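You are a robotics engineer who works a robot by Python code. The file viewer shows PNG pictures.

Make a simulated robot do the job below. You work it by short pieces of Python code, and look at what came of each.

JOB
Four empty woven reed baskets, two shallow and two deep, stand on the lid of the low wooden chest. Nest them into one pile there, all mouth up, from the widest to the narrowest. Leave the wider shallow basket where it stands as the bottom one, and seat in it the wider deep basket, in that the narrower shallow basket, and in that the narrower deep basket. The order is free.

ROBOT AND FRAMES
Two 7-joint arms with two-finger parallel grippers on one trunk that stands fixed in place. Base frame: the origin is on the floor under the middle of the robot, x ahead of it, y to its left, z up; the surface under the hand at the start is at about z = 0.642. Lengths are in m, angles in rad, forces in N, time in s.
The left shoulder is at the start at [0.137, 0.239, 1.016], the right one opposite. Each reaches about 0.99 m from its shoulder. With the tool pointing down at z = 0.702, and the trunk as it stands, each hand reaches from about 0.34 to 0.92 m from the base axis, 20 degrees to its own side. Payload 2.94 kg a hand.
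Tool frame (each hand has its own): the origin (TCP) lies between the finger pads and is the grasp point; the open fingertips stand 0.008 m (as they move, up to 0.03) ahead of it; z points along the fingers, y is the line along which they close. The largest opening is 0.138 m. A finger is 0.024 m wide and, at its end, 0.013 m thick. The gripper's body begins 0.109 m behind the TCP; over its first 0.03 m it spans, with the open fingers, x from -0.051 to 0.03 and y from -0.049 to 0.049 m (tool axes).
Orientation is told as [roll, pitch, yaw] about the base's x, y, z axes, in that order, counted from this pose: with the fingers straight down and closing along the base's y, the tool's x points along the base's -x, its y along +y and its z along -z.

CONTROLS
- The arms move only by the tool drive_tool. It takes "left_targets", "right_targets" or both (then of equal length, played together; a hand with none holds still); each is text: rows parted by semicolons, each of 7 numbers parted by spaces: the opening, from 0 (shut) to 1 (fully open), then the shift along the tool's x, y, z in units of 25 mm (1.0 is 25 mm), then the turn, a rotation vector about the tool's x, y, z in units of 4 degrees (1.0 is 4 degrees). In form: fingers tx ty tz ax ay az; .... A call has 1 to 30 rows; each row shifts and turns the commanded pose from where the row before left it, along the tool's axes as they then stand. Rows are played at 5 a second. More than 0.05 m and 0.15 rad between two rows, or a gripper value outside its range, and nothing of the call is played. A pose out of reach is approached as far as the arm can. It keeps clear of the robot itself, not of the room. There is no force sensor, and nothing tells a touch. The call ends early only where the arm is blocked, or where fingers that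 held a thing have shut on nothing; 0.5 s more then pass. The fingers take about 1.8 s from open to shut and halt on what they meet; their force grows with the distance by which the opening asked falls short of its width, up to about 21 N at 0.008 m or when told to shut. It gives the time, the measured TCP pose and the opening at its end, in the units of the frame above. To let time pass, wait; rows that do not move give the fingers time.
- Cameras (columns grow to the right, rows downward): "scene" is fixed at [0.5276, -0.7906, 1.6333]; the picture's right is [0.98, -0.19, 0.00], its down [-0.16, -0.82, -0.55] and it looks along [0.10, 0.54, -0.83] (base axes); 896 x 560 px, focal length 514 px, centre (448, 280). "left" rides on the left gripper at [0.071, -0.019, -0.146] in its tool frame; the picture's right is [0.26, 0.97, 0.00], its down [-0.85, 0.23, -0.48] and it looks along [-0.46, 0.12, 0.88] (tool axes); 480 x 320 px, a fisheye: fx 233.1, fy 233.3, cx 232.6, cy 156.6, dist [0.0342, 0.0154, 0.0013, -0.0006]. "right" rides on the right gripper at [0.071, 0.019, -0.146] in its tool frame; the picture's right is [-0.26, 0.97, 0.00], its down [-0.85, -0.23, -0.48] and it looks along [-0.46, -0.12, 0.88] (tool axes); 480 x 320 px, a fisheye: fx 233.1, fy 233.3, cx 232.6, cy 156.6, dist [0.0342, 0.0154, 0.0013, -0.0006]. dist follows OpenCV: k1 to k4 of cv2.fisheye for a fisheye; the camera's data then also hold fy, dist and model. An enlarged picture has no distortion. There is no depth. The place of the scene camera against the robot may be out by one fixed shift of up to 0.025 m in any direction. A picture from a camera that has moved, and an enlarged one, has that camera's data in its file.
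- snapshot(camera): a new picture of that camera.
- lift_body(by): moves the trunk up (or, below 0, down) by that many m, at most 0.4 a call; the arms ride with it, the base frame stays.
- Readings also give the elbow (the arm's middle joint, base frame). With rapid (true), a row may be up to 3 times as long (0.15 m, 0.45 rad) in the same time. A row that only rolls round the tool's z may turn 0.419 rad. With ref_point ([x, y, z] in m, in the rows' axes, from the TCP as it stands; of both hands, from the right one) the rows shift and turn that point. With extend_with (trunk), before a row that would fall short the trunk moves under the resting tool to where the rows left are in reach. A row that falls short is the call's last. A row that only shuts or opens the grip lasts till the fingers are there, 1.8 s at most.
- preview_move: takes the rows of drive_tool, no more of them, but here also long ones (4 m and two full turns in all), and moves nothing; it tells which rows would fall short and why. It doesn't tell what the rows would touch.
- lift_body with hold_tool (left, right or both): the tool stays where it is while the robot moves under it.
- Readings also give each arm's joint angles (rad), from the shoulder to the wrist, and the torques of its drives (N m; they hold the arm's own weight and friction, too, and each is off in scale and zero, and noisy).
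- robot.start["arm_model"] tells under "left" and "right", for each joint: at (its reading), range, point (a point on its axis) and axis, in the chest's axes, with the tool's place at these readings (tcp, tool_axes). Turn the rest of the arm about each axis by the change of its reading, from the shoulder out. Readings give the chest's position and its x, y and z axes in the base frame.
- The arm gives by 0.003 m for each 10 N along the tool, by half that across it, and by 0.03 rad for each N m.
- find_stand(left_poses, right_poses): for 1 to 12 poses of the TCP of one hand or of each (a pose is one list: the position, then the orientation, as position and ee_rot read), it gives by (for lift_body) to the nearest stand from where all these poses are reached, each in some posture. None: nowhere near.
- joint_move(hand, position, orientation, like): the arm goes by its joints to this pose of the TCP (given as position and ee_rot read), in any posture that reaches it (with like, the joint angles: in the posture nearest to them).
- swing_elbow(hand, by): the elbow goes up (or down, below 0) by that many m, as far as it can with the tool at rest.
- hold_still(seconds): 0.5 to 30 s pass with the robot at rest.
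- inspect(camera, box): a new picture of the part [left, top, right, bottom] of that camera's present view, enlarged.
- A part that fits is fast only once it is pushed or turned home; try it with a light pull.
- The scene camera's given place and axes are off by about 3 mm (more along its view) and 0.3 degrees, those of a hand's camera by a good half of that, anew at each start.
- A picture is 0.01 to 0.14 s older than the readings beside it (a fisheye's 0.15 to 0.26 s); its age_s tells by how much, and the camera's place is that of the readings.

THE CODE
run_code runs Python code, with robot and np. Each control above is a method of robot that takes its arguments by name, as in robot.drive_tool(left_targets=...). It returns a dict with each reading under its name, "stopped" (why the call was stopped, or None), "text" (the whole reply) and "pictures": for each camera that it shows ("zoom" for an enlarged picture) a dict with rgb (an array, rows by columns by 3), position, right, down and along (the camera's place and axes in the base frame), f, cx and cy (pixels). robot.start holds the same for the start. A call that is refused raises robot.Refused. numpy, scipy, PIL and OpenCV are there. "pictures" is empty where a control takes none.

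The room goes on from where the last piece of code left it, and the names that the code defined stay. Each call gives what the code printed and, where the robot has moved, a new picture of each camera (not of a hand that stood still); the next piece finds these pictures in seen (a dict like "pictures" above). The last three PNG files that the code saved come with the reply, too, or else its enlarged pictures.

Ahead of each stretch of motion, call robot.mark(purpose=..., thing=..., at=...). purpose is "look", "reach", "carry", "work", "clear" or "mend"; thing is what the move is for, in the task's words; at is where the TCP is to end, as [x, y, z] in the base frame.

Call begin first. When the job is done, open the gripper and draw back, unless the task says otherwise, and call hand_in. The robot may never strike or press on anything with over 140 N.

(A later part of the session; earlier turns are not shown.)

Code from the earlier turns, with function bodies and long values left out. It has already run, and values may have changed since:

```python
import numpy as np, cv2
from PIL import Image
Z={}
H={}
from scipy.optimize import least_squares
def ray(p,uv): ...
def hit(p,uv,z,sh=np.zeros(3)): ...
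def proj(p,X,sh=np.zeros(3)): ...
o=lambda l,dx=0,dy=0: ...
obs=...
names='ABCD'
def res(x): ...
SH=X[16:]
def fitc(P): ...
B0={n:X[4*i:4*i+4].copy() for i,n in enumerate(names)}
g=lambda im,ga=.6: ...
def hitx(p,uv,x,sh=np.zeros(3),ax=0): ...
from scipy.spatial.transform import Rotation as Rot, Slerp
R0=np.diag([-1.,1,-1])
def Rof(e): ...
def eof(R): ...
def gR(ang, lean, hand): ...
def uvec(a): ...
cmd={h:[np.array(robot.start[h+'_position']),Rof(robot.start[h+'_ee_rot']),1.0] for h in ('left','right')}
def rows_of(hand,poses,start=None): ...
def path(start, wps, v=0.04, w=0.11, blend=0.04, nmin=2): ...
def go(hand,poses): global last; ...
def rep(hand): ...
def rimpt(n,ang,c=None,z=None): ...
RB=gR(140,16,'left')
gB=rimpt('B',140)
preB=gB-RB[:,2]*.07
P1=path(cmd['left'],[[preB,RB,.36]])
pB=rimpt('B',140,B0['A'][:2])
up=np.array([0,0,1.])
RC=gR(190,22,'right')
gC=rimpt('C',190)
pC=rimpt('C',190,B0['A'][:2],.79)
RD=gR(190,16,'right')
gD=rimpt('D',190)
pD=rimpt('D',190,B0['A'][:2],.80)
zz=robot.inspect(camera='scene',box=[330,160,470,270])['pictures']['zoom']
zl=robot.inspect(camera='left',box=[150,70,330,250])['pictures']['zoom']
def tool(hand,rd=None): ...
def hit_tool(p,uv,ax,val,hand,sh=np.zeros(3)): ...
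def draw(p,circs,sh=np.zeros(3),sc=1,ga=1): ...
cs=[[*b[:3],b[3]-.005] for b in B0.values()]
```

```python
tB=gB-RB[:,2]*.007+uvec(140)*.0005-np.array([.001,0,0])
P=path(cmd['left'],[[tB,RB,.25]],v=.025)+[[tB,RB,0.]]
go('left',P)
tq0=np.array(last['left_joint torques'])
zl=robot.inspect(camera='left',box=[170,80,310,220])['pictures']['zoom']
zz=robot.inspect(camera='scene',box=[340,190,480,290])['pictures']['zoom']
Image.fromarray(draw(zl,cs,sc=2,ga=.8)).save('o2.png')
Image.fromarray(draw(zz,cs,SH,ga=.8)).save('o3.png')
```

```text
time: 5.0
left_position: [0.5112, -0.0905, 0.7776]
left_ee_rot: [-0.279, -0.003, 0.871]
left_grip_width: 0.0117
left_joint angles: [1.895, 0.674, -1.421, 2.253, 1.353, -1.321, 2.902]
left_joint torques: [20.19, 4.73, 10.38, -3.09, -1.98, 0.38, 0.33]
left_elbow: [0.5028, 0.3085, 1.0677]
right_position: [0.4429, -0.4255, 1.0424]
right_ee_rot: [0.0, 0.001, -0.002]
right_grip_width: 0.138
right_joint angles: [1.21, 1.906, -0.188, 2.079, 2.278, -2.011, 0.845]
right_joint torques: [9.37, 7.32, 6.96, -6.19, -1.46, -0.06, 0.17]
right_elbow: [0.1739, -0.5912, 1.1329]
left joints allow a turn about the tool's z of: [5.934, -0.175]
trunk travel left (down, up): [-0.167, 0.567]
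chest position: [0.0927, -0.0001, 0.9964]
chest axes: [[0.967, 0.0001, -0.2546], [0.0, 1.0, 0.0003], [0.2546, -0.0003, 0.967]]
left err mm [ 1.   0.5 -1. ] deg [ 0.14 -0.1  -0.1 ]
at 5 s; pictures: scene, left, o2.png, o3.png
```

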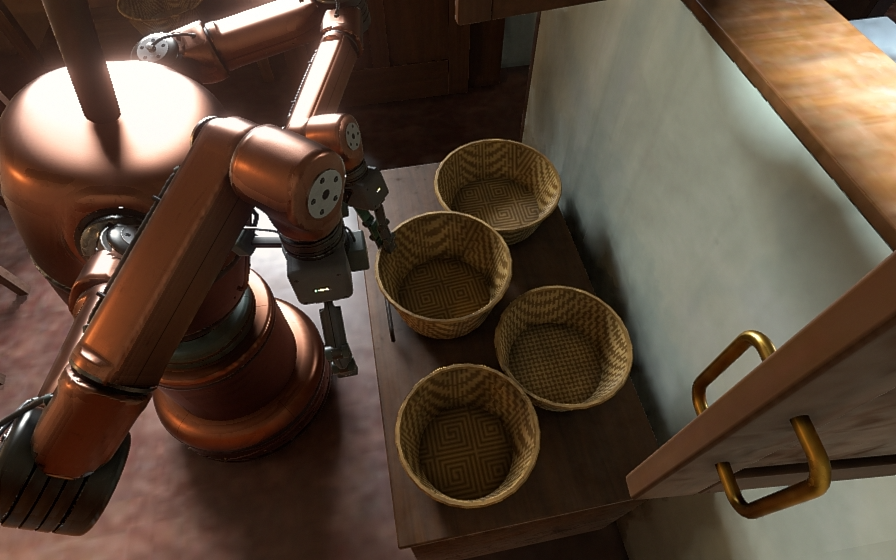

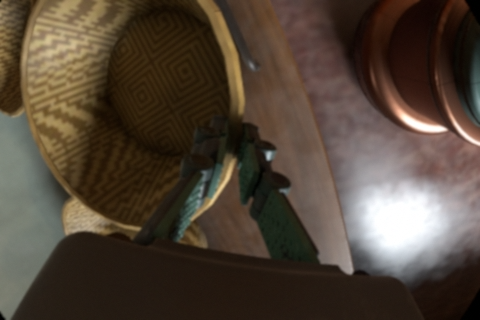

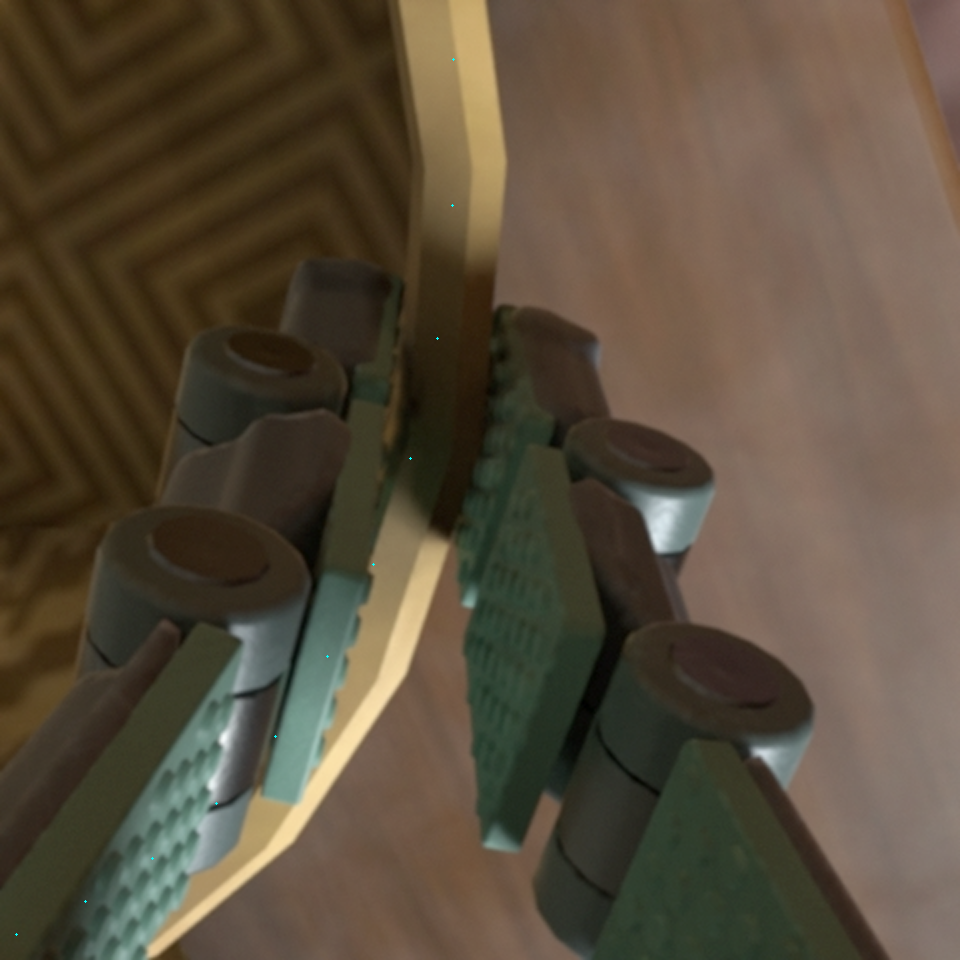

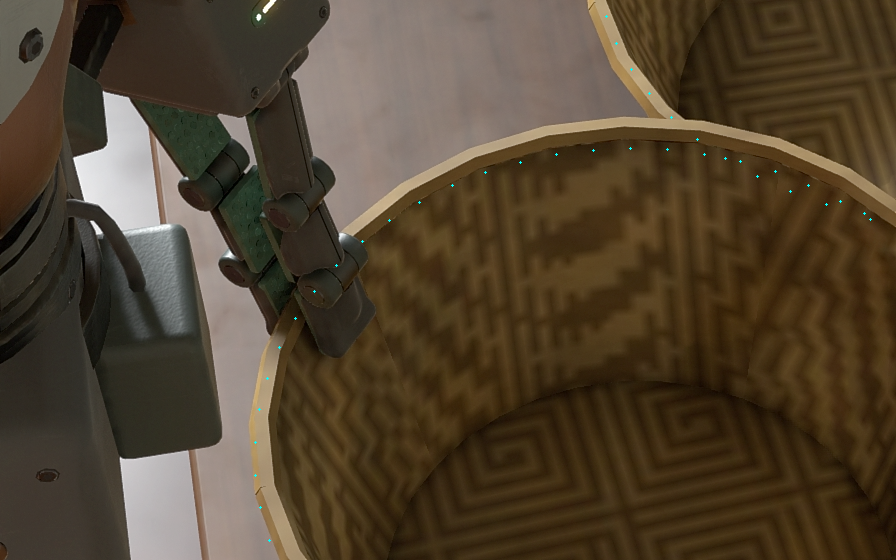

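```python
zz=robot.inspect(camera='scene',box=[350,200,540,345])['pictures']['zoom']
Image.fromarray(draw(zz,cs,SH,ga=.8)).save('o3.png')
Image.fromarray(draw(seen['left'],cs,sc=2,ga=.8)).save('o2.png')
```

```text
at 5 s; pictures: o3.png, o2.png
```

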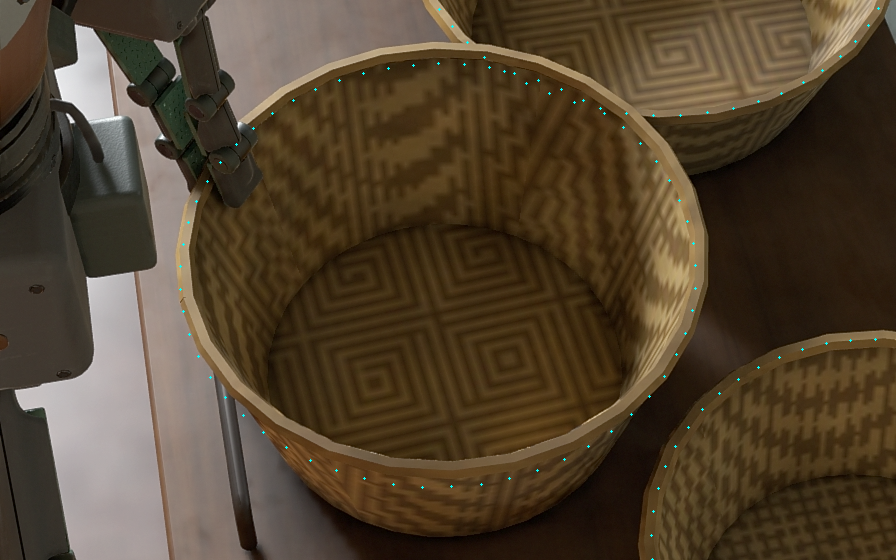

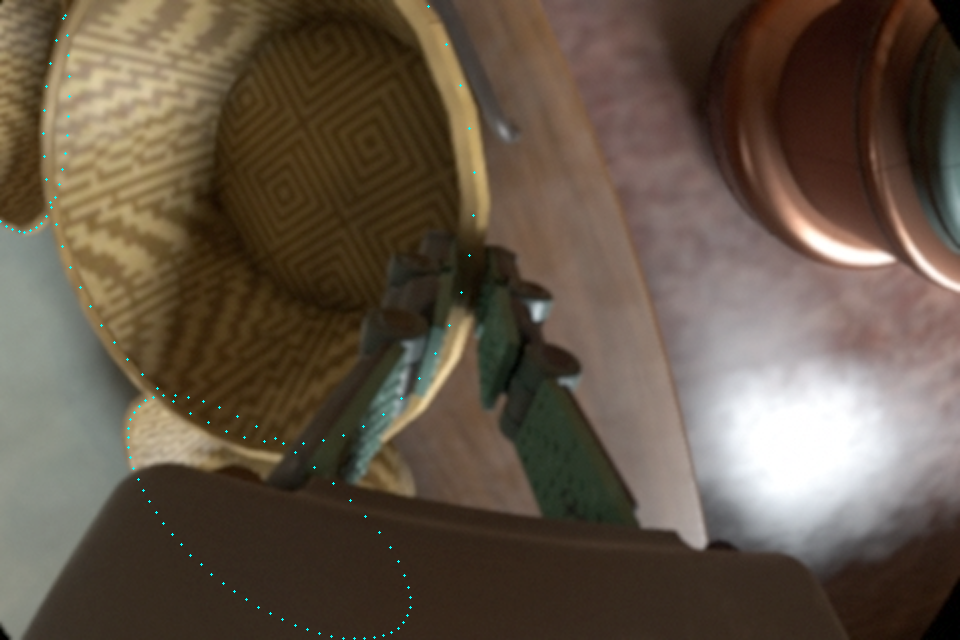

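```python
TT=np.linspace(0,2*np.pi,1441)
def circ(x,rr,t=TT):
    Rm=Rot.from_rotvec([x[3],x[4],0]).as_matrix()
    return x[:3]+np.c_[rr*np.cos(t),rr*np.sin(t),0*t]@Rm.T,Rm[:,2]
def sd(x,rr,p,uv,sh):
    C,n=circ(x,rr);d=ray(p,uv);d/=np.linalg.norm(d,axis=1)[:,None];oo=p['position']+sh;out=[]
    for dd in d:
        k=np.linalg.norm(np.cross(C-oo,dd),axis=1).argmin();rad=(C[k]-x[:3])/rr;m=np.cross(np.cross(n,rad),dd);m/=np.linalg.norm(m)
        if m@rad<0:m=-m
        out.append((oo-C[k])@m)
    return np.array(out)
def fitrim(x0,rr,ob,free_r=False):
    f=lambda x:np.concatenate([sd(x,x[5] if free_r else rr,p,uv,sh)-off for p,uv,sh,off in ob])*1000
    s=least_squares(f,np.r_[x0[:3],0,0,rr] if free_r else np.r_[x0[:3],0,0],diff_step=None)
    n=circ(s.x,rr)[1]
    print('centre',s.x[:3].round(4),'normal',n.round(3),'tilt %.1f'%np.degrees(np.arccos(n[2])),'r',s.x[5:].round(4),'rms %.2f'%s.fun.std());return s.x[:3],n
Z0=np.zeros(3)
for n in names:
    fitrim(B0[n],B0[n][3]-.005,[(p,uv,SH*s_,.0045) for m,p,s_,uv in obs if m==n],True)
c,n=fitrim(B0['B'],.1365,[(zz,o([(450,43),(360,55),(270,98),(185,205),(177,260),(185,320),(225,387),(300,444),(430,474),(545,455),(650,387),(700,305),(707,250),(690,180),(630,103),(540,56)]),SH,.0045),
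(seen['left'],o([(437,0),(470,70),(486,150),(491,215),(465,350),(425,412),(250,453),(170,413),(100,335),(60,250),(40,140),(50,55),(68,0)])/2-.25,Z0,.0045)])
```

```text
centre [0.7961 0.0586 0.7424] normal [-0.005 -0.001  1.   ] tilt 0.3 r [0.146] rms 1.03
centre [ 0.6171 -0.1796  0.7706] normal [-0.021  0.013  1.   ] tilt 1.4 r [0.1367] rms 0.99
centre [ 0.8177 -0.3792  0.7421] normal [ 0.003 -0.     1.   ] tilt 0.2 r [0.1269] rms 1.03
centre [ 0.598  -0.5185  0.7723] normal [-0.007 -0.009  1.   ] tilt 0.7 r [0.1172] rms 0.82
centre [ 0.6211 -0.1693  0.7702] normal [-0.004  0.019  1.   ] tilt 1.1 r [] rms 1.18
at 5 s; pictures: none, as the robot has not moved
```

```python
cA=B0['A'][:2]
dxy=np.r_[cA-c[:2],0]
endB=tB+dxy+.006*up
robot.mark(purpose='carry',thing='the wider deep basket',at=endB.tolist())
P=path(cmd['left'],[[tB+.14*up,RB,0],[tB+dxy+.135*up,RB,0]],v=.032,blend=.035)
print(np.array([p[0]-tB for p in P]).round(3))
go('left',P)
zz=robot.inspect(camera='scene',box=[400,70,610,250])['pictures']['zoom']
Image.fromarray(draw(zz,cs[:1],SH,ga=.8)).save('o3.png')
Image.fromarray(draw(robot.snapshot(camera='left')['pictures']['left'],cs[:1],sc=2,ga=.8)).save('o2.png')
```

```text
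[[ 0.    -0.     0.01 ]
 [ 0.    -0.     0.031]
 [ 0.    -0.     0.061]
 [ 0.    -0.     0.092]
 [ 0.001  0.002  0.12 ]
 [ 0.01   0.013  0.136]
 [ 0.026  0.034  0.139]
 [ 0.045  0.058  0.139]
 [ 0.064  0.083  0.138]
 [ 0.082  0.107  0.138]
 [ 0.101  0.131  0.137]
 [ 0.119  0.155  0.137]
 [ 0.138  0.179  0.136]
 [ 0.157  0.204  0.136]
 [ 0.169  0.22   0.135]
 [ 0.175  0.228  0.135]]
time: 8.8
left_position: [0.686, 0.1373, 0.9115]
left_ee_rot: [-0.275, 0.001, 0.871]
left_grip_width: 0.0117
left_joint angles: [1.862, 1.159, -1.187, 1.923, 1.73, -1.442, 2.082]
left_joint torques: [22.5, 5.15, 11.52, -4.53, -2.18, 0.95, 0.34]
left_elbow: [0.4212, 0.4664, 1.1034]
right_position: [0.443, -0.4254, 1.0424]
right_ee_rot: [0.0, 0.001, -0.002]
right_grip_width: 0.138
right_joint angles: [1.21, 1.908, -0.188, 2.079, 2.276, -2.009, 0.845]
right_joint torques: [10.47, 7.03, 6.82, -6.1, -1.44, -0.08, 0.09]
right_elbow: [0.1753, -0.5924, 1.1337]
left joints allow a turn about the tool's z of: [5.061, -0.873]
trunk travel left (down, up): [-0.167, 0.567]
chest position: [0.0926, -0.0, 0.9969]
chest axes: [[0.9672, 0.0001, -0.2541], [0.0, 1.0, 0.0002], [0.2541, -0.0002, 0.9672]]
left err mm [ 0.6  0.5 -2.1] deg [ 0.11  0.22 -0.1 ]
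at 9 s; pictures: scene, left, o3.png, o2.png
```

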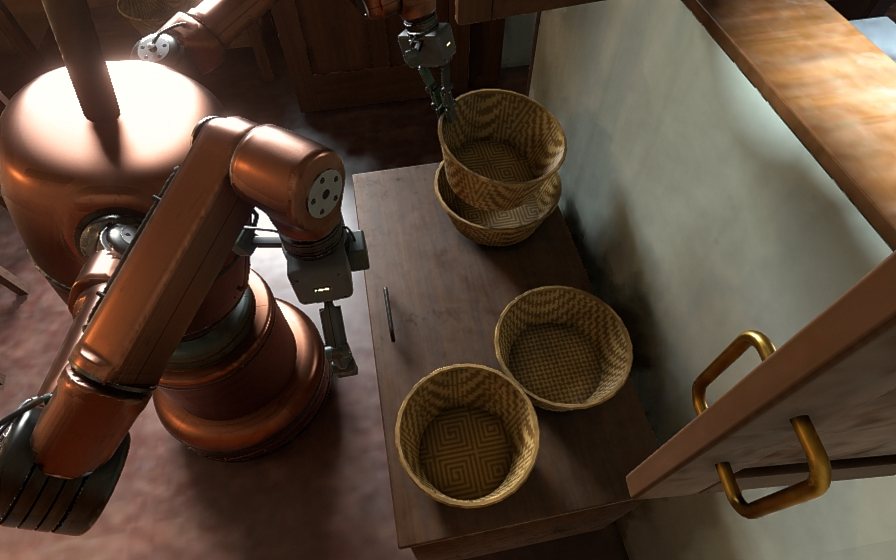

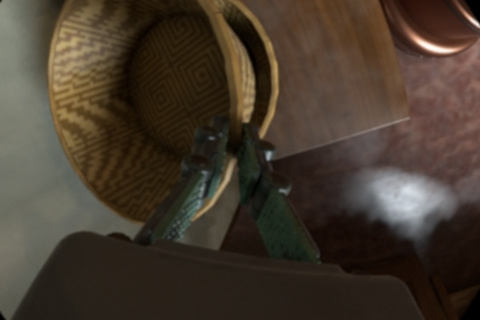

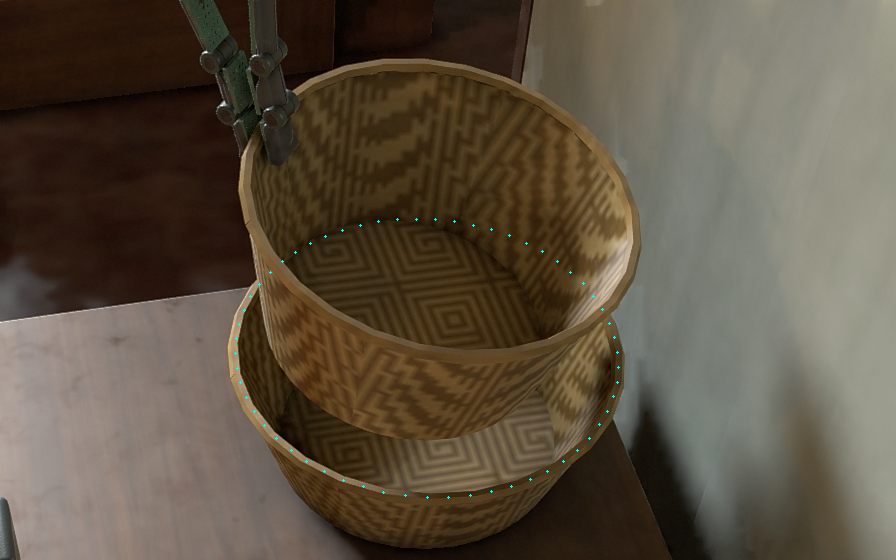

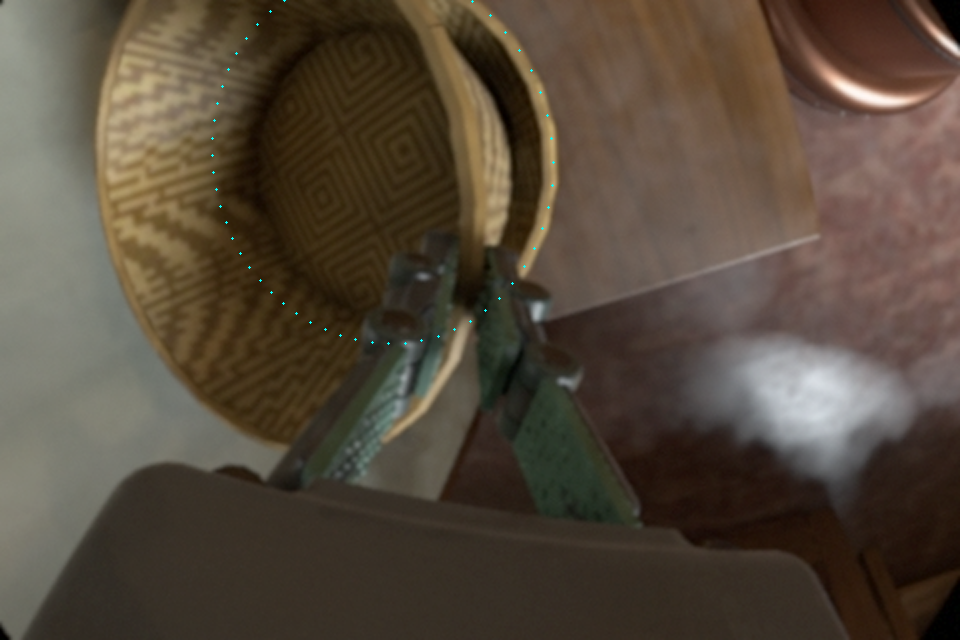

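```python
c,n=fitrim([.796,.058,.89],.1365,[(zz,o([(410,58),(340,68),(300,87),(240,170),(243,220),(275,277),(335,328),(410,357),(480,364),(560,345),(620,297),(641,235),(625,180),(570,114),(490,71)]),SH,.0045),
(seen['left'],o([(432,0),(466,75),(483,150),(487,215),(465,350),(425,412),(270,446),(210,408),(150,335),(110,245),(96,150),(104,65),(122,0)])/2-.25,Z0,.0045)])
Pt,Rt=tool('left');print('in tool',(c-Pt)@Rt,n@Rt,'bottom',c-n*.129)
print('outer bottom r', sd(np.r_[c-n*.129,-n[1],n[0]],.108,zz,o([(430,439),(350,420),(290,378),(500,420)]),SH))
print('outer bottom r A', sd(np.r_[cA,.642,0,0],.116,zz,o([(420,547),(340,527),(305,498),(500,529),(545,492)]),SH))
```

```text
centre [0.7952 0.0564 0.887 ] normal [ 0.125 -0.093  0.988] tilt 9.0 r [] rms 1.28
in tool [-0.00848487 -0.12391772  0.06038717] [-0.00869369 -0.41770816 -0.90853966] bottom [0.77909513 0.06834657 0.75959413]
outer bottom r [-0.00200441 -0.00408899 -0.00238401 -0.0008071 ]
outer bottom r A [-0.00203425 -0.00192263 -0.00361608 -0.00215009 -0.00020038]
at 9 s; pictures: none, as the robot has not moved
```

```python
def level_pose(hand,c,n,target,ntar=up):
    Pt,Rt=tool(hand);ax=np.cross(n,ntar);Q=Rot.from_rotvec(ax/np.linalg.norm(ax)*np.arccos(n@ntar)).as_matrix()
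    return [target+Q@(Pt-c)+(cmd[hand][0]-Pt),Q@cmd[hand][1],0.]
e=level_pose('left',c,n,np.r_[cA,.778]-uvec(140)*.002)
mid=[e[0]+.06*up,e[1],0.]
P=path(cmd['left'],[mid,e],v=.022,w=.06)
print(np.array([p[0] for p in P]).round(3))
robot.mark(purpose='carry',thing='the wider deep basket',at=e[0].tolist())
go('left',P)
zz=robot.inspect(camera='scene',box=[400,100,590,250])['pictures']['zoom']
cs2=[cs[0],[*cA,.777,.1365]]
Image.fromarray(draw(zz,cs2,SH,ga=.8)).save('o3.png')
Image.fromarray(draw(robot.snapshot(camera='left')['pictures']['left'],cs2,sc=2,ga=.8)).save('o2.png')
zl=robot.inspect(camera='left',box=[190,80,310,200])['pictures']['zoom'];Image.fromarray(draw(zl,cs2,sc=2,ga=.7)).save('o1.png')
```

```text
[[0.685 0.137 0.906]
 [0.686 0.137 0.892]
 [0.686 0.138 0.87 ]
 [0.686 0.139 0.848]
 [0.686 0.139 0.827]
 [0.686 0.139 0.805]
 [0.686 0.139 0.79 ]
 [0.686 0.139 0.783]]
time: 11.0
left_position: [0.6863, 0.139, 0.7849]
left_ee_rot: [-0.435, -0.005, 0.873]
left_grip_width: 0.0117
left_joint angles: [1.611, 1.225, -1.297, 2.119, 1.358, -1.091, 2.199]
left_joint torques: [18.54, 5.74, 10.01, -3.19, -2.24, 0.8, 0.09]
left_elbow: [0.4022, 0.5052, 1.0441]
right_position: [0.4432, -0.4246, 1.0432]
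right_ee_rot: [0.0, 0.001, -0.002]
right_grip_width: 0.138
right_joint angles: [1.208, 1.906, -0.188, 2.079, 2.276, -2.009, 0.843]
right_joint torques: [9.2, 7.56, 6.81, -6.25, -1.45, 0.05, 0.12]
right_elbow: [0.1753, -0.5924, 1.1337]
left joints allow a turn about the tool's z of: [5.236, -0.873]
trunk travel left (down, up): [-0.167, 0.567]
chest position: [0.0909, -0.0013, 0.9961]
chest axes: [[0.9673, 0.0002, -0.2535], [-0.0001, 1.0, 0.0002], [0.2535, -0.0002, 0.9673]]
left err mm [0.  0.1 1.8] deg [-0.19  0.17 -0.02]
at 11 s; pictures: scene, left, o3.png, o2.png, o1.png
```

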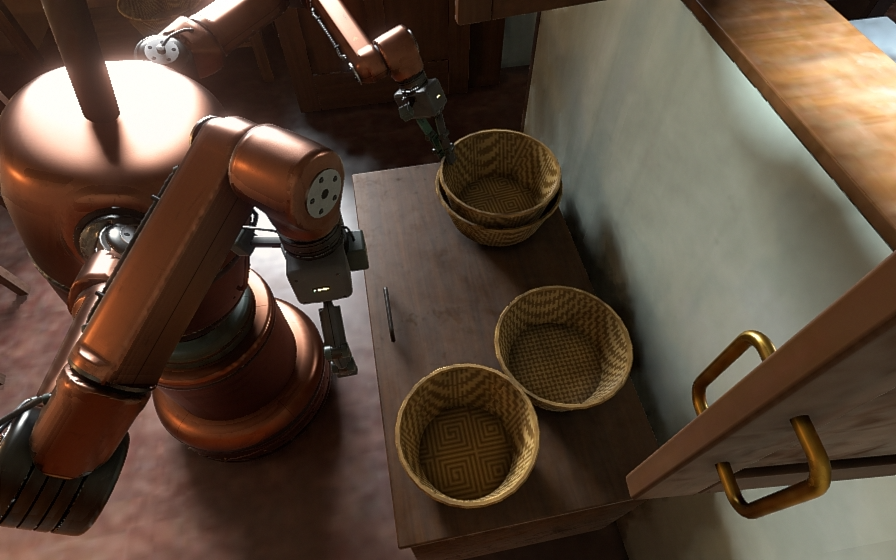

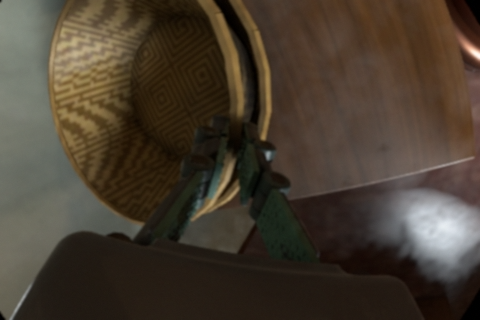

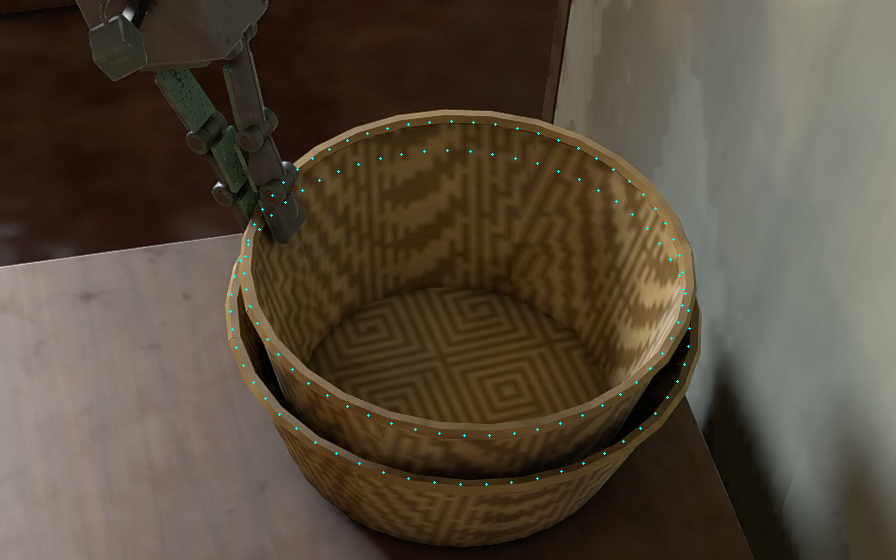

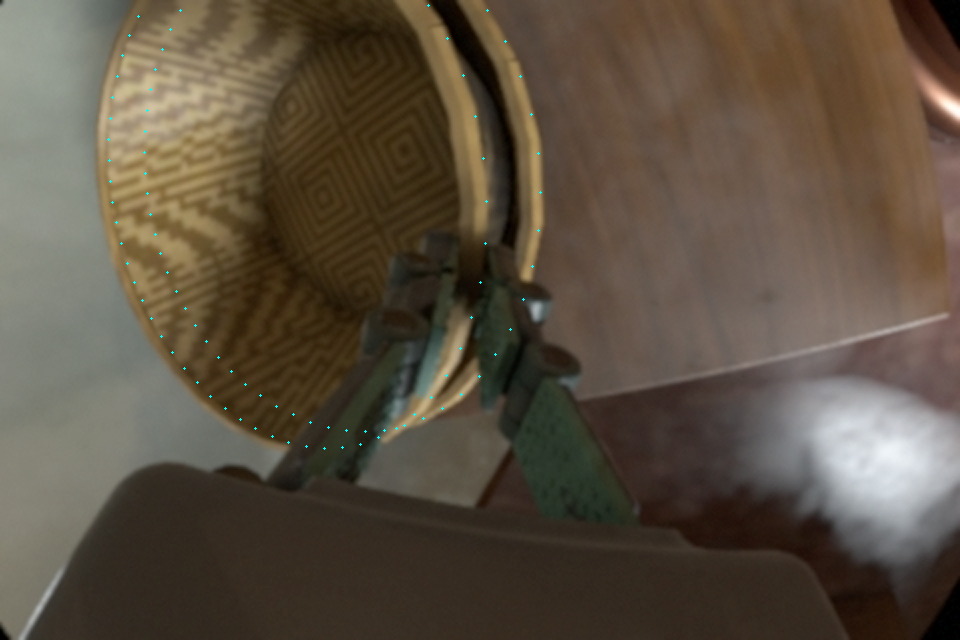

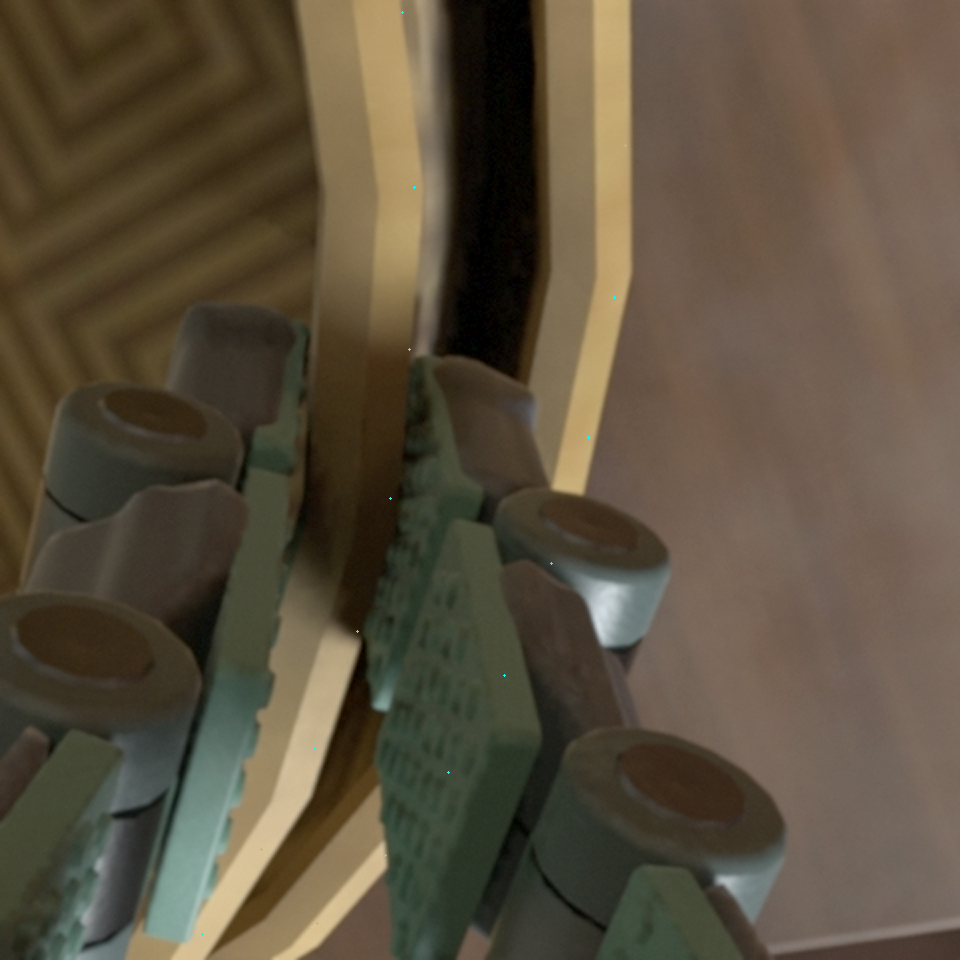

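```python
p0,Rl,_=cmd['left'];p0=p0-.002*up
robot.mark(purpose='carry',thing='the wider deep basket',at=p0.tolist())
go('left',[[p0,Rl,0.],[p0,Rl,.16]])
park=np.array([.60,.26,.91])
robot.mark(purpose='clear',thing='the wider deep basket',at=park.tolist())
go('left',path(cmd['left'],[[p0-Rl[:,2]*.03,Rl,.17],[p0-Rl[:,2]*.08,Rl,.3],[park,Rl,.6]],v=.035,blend=.025))
zz=robot.inspect(camera='scene',box=[410,115,590,255])['pictures']['zoom']
Image.fromarray(draw(zz,cs2,SH,ga=.8)).save('o3.png')
sl=robot.snapshot(camera='left')['pictures']['left']
u=proj(sl,[*cA,.76])[0];print(u)
zl=robot.inspect(camera='left',box=[int(max(0,u[0]-95)),int(max(0,u[1]-95)),int(u[0]+95),int(u[1]+95)])['pictures']['zoom'];Image.fromarray(draw(zl,cs2,sc=2,ga=.8)).save('o1.png')
```

```text
time: 11.7
left_position: [0.6865, 0.1382, 0.7798]
left_ee_rot: [-0.436, -0.006, 0.87]
left_grip_width: 0.0218
left_joint angles: [1.604, 1.223, -1.3, 2.119, 1.347, -1.086, 2.201]
left_joint torques: [19.4, 6.28, 11.03, -2.24, -2.04, 0.86, 0.36]
left_elbow: [0.4041, 0.5053, 1.0401]
right_position: [0.4433, -0.4248, 1.0433]
right_ee_rot: [0.0, 0.001, -0.002]
right_grip_width: 0.138
right_joint angles: [1.21, 1.908, -0.188, 2.079, 2.276, -2.009, 0.845]
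right_joint torques: [9.46, 7.29, 7.0, -6.33, -1.53, 0.11, 0.09]
right_elbow: [0.1753, -0.5924, 1.1337]
left joints allow a turn about the tool's z of: [5.236, -0.873]
trunk travel left (down, up): [-0.167, 0.567]
chest position: [0.0912, -0.0012, 0.9959]
chest axes: [[0.9672, 0.0, -0.2539], [0.0001, 1.0, 0.0002], [0.2539, -0.0002, 0.9672]]
left err mm [ 0.2 -0.7 -1.3] deg [-0.18  0.09 -0.2 ]
time: 13.9
left_position: [0.5999, 0.2609, 0.9097]
left_ee_rot: [-0.441, -0.007, 0.874]
left_grip_width: 0.0827
left_joint angles: [1.707, 1.695, -1.117, 2.316, 1.782, -1.175, 1.948]
left_joint torques: [13.26, 3.73, 10.4, -6.31, -1.82, 0.86, 0.23]
left_elbow: [0.2583, 0.5797, 1.1141]
right_position: [0.4435, -0.4246, 1.0431]
right_ee_rot: [0.0, 0.001, -0.002]
right_grip_width: 0.138
right_joint angles: [1.208, 1.908, -0.188, 2.079, 2.276, -2.009, 0.845]
right_joint torques: [10.55, 7.21, 6.76, -5.79, -1.5, -0.23, 0.2]
right_elbow: [0.1753, -0.5924, 1.1337]
left joints allow a turn about the tool's z of: [4.887, -1.047]
trunk travel left (down, up): [-0.167, 0.567]
chest position: [0.0913, -0.0011, 0.996]
chest axes: [[0.9672, -0.0001, -0.254], [0.0001, 1.0, 0.0001], [0.254, -0.0001, 0.9672]]
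left err mm [-0.1  0.9 -0.3] deg [-0.32 -0.17  0.03]
[130.75264379  43.19723603]
at 14 s; pictures: scene, left, o3.png, o1.png
```

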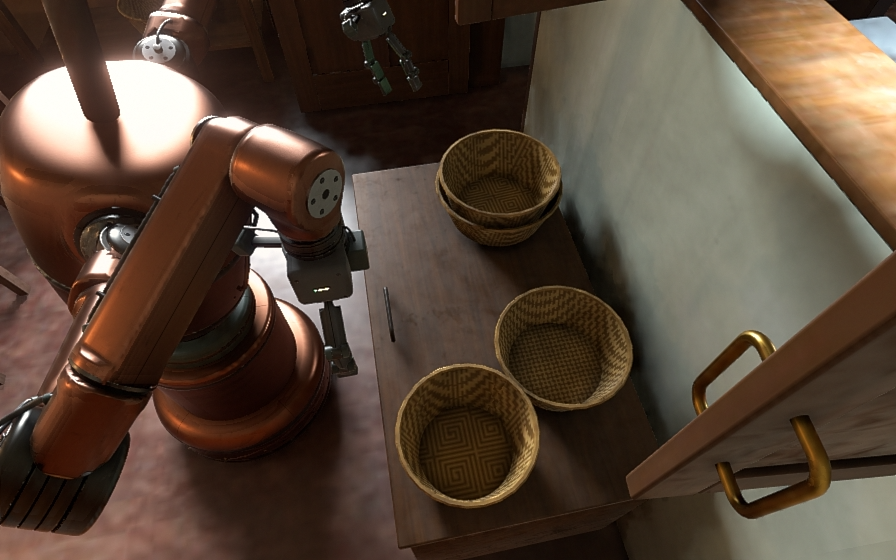

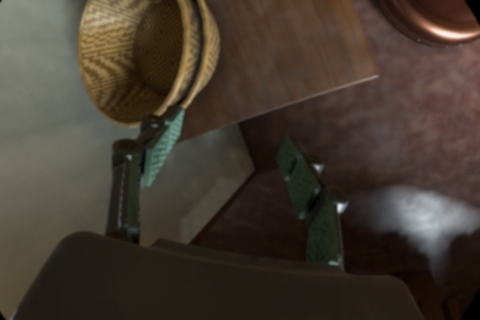

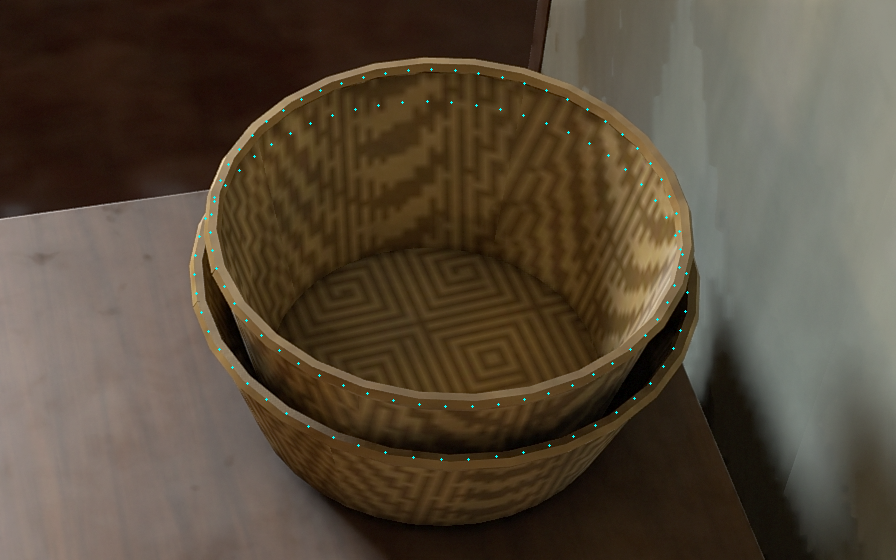

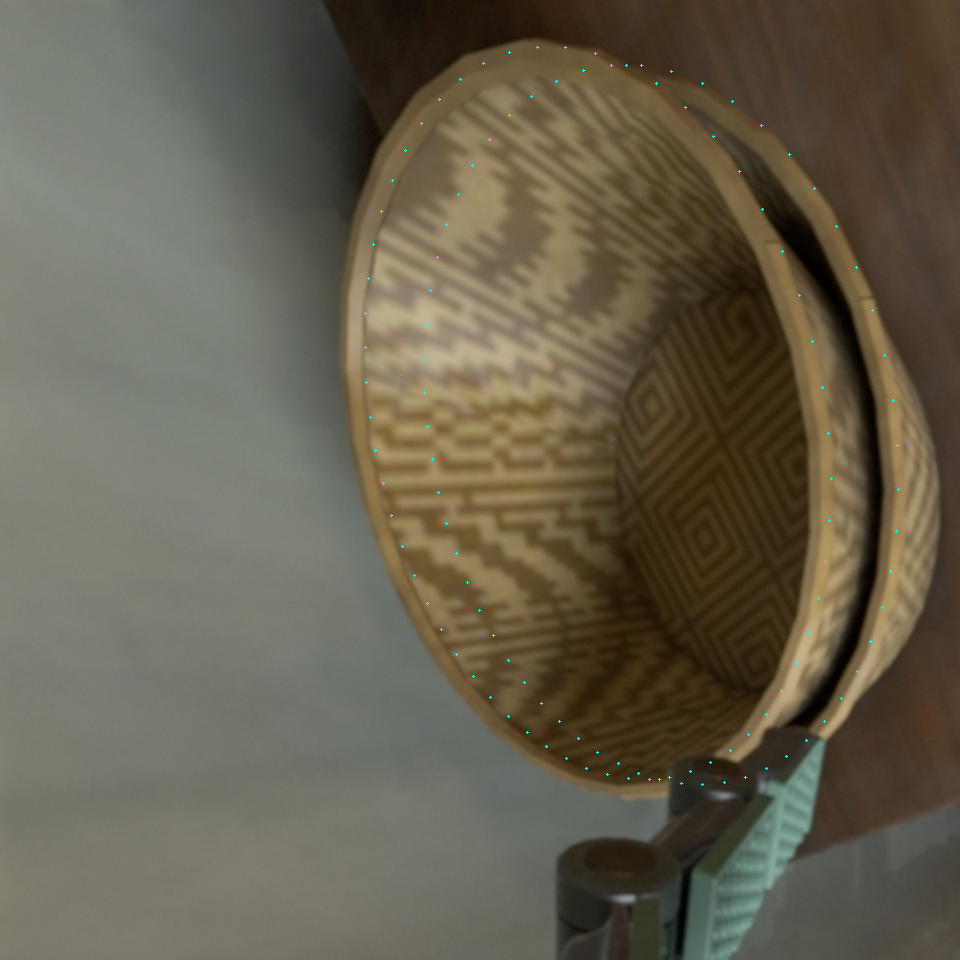

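```python
cB,nB=fitrim([.796,.058,.78],.1365,[(zz,o([(440,57),(350,69),(270,106),(220,163),(205,220),(215,275),(250,333),(320,381),(430,405),(540,396),(630,354),(682,290),(692,235),(675,175),(625,116),(540,72)]),SH,.0045),
(zl,o([(535,38),(465,55),(410,102),(365,185),(341,300),(343,410),(370,540),(420,650),(480,728),(560,781),(630,800),(790,706),(825,590),(835,460),(815,330),(780,235),(715,132),(625,65)])/2-.25,Z0,.0045)])
cA2,nA=fitrim([.796,.058,.743],.146,[(zz,o([(191,265),(196,315),(230,375),(290,426),(370,458),(450,467),(540,457),(620,423),(680,368),(700,300)]),SH,.0045),
(zl,o([(720,93),(785,145),(838,220),(877,305),(897,400),(903,500),(891,600),(865,680),(830,735)])/2-.25,Z0,.0045)])
pileS=zz;pileL=zl
# polygon seam directions
for n_,uv in (('A',(172,284)),('B',(175,843-560)),('C',(186,306)),('D',(191,870-560))):
    q=hit(Z[n_],[uv],B0[n_][2]+.002,SH)[0];print(n_,np.degrees(np.arctan2(*(q[:2]-B0[n_][:2])[::-1]))%360)
zc=robot.inspect(camera='scene',box=[470,290,580,385])['pictures']['zoom']
im=g(zc['rgb'],.7).copy()
for a in range(135,256,15):
    u=proj(zc,np.r_[B0['C'][:3]]+.137*uvec(a),SH)[0];cv2.circle(im,(int(u[0]),int(u[1])),2,(0,255,255),-1);cv2.putText(im,str(a),(int(u[0])-40,int(u[1])),0,.45,(0,255,255))
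Image.fromarray(im).save('o1.png')
```

```text
centre [0.7988 0.0608 0.7803] normal [-0.027  0.001  1.   ] tilt 1.6 r [] rms 1.36
centre [0.7998 0.0592 0.7408] normal [-0.004 -0.004  1.   ] tilt 0.3 r [] rms 1.08
A 180.91924759504602
B 180.90655970642152
C 179.9347234306284
D 180.29150151792706
at 14 s; pictures: o1.png
```

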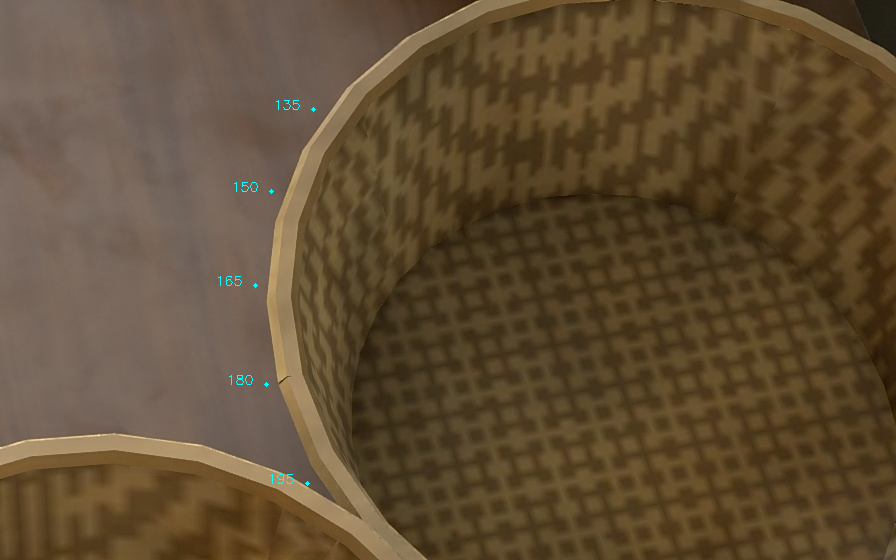

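```python
cP=np.array([.7985,.0605,.7795])
aC=172;RC=gR(aC,28,'left');gC=rimpt('C',aC);preC=gC-RC[:,2]*.065
RCp=gR(182,30,'left');pC=cP+.127*uvec(182)
P1=path(cmd['right'],[[preC,RC,.33]])
print(robot.preview_move(right_targets=rows_of('right',P1+[[gC,RC,.3],[gC+.17*up,RC,0],[pC+.135*up,RCp,0],[pC+.03*up,RCp,0]]))['text'],len(P1))
robot.mark(purpose='reach',thing='the narrower shallow basket',at=(gC-RC[:,2]*.008).tolist())
go('right',P1)
sr=robot.snapshot(camera='right')['pictures']['right']
zr=robot.inspect(camera='right',box=[140,70,320,250])['pictures']['zoom']
Image.fromarray(draw(zr,cs[2:],sc=2,ga=.8)).save('o1.png')
Image.fromarray(draw(sr,cs[2:],sc=2,ga=.8)).save('o2.png')
```

```text
every row is in reach 16
time: 17.6
left_position: [0.6, 0.2608, 0.9098]
left_ee_rot: [-0.439, -0.007, 0.875]
left_grip_width: 0.0827
left_joint angles: [1.709, 1.693, -1.115, 2.316, 1.782, -1.178, 1.95]
left_joint torques: [12.54, 4.12, 9.7, -5.79, -1.94, 0.95, 0.28]
left_elbow: [0.2618, 0.5788, 1.1118]
right_position: [0.6618, -0.3562, 0.8021]
right_ee_rot: [-0.486, 0.003, 1.433]
right_grip_width: 0.0455
right_joint angles: [0.93, 1.414, -0.572, 2.253, 1.098, -1.475, -0.4]
right_joint torques: [16.41, 9.27, 9.91, 0.6, -2.59, 0.35, 0.04]
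right_elbow: [0.2902, -0.5874, 0.97]
right joints allow a turn about the tool's z of: [3.665, -2.618]
trunk travel left (down, up): [-0.167, 0.567]
chest position: [0.0914, -0.0011, 0.9956]
chest axes: [[0.9671, 0.0, -0.2544], [0.0, 1.0, 0.0], [0.2544, 0.0, 0.9671]]
right err mm [-0.2  1.2  1.9] deg [-0.15  0.18  0.1 ]
at 18 s; pictures: scene, right, o1.png, o2.png
```

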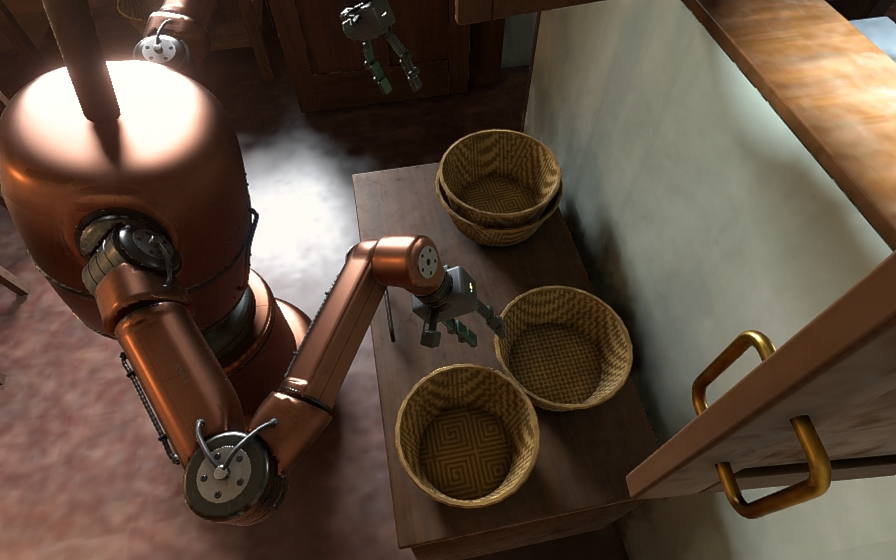

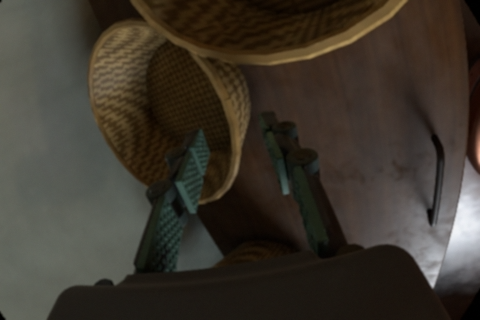

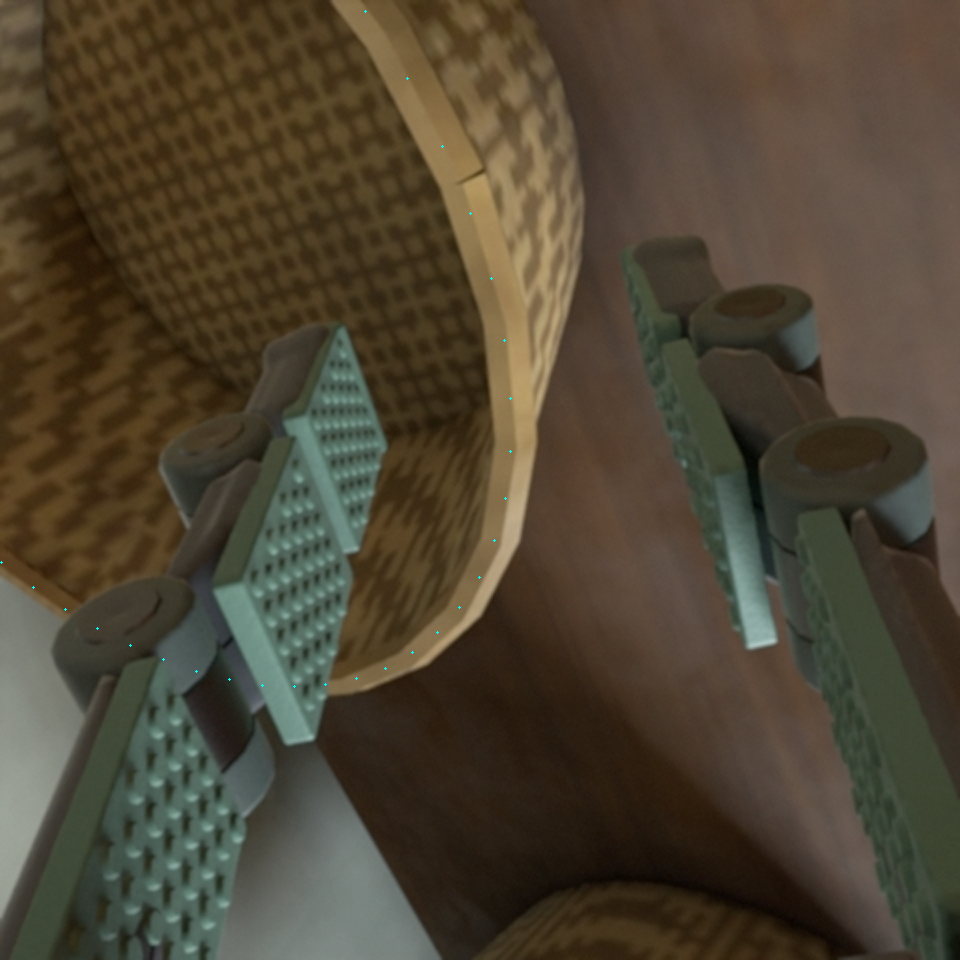

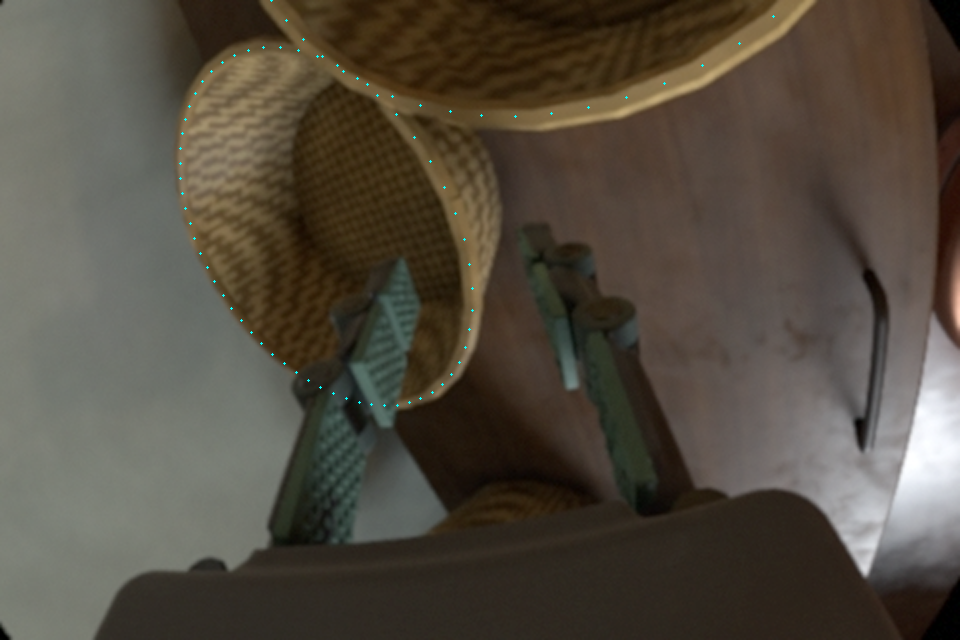

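```python
tC=gC-RC[:,2]*.009
go('right',path(cmd['right'],[[tC,RC,.22]],v=.025)+[[tC,RC,0.]])
sr=robot.snapshot(camera='right')['pictures']['right']
zz=robot.inspect(camera='scene',box=[465,275,655,420])['pictures']['zoom']
Image.fromarray(draw(zz,cs[2:],SH,ga=.8)).save('o1.png')
Image.fromarray(draw(sr,cs[2:],sc=2,ga=.8)).save('o2.png')
```

```text
time: 20.6
left_position: [0.6002, 0.2608, 0.9097]
left_ee_rot: [-0.439, -0.007, 0.875]
left_grip_width: 0.0827
left_joint angles: [1.709, 1.693, -1.115, 2.316, 1.782, -1.178, 1.95]
left_joint torques: [12.94, 3.74, 9.77, -6.11, -1.88, 0.92, 0.29]
left_elbow: [0.2618, 0.5788, 1.1118]
right_position: [0.6879, -0.3596, 0.7522]
right_ee_rot: [-0.483, 0.003, 1.433]
right_grip_width: 0.0049
right_joint angles: [0.906, 1.328, -0.644, 2.152, 0.99, -1.421, -0.44]
right_joint torques: [19.61, 9.46, 10.89, 1.94, -3.05, 0.49, 0.08]
right_elbow: [0.3019, -0.5768, 0.9355]
right joints allow a turn about the tool's z of: [4.014, -2.618]
trunk travel left (down, up): [-0.167, 0.567]
chest position: [0.0909, -0.0003, 0.9952]
chest axes: [[0.9671, 0.0, -0.2546], [0.0, 1.0, 0.0001], [0.2546, -0.0001, 0.9671]]
right err mm [-0.1  1.4  1.5] deg [-0.13  0.35  0.1 ]
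at 21 s; pictures: scene, right, o1.png, o2.png
```

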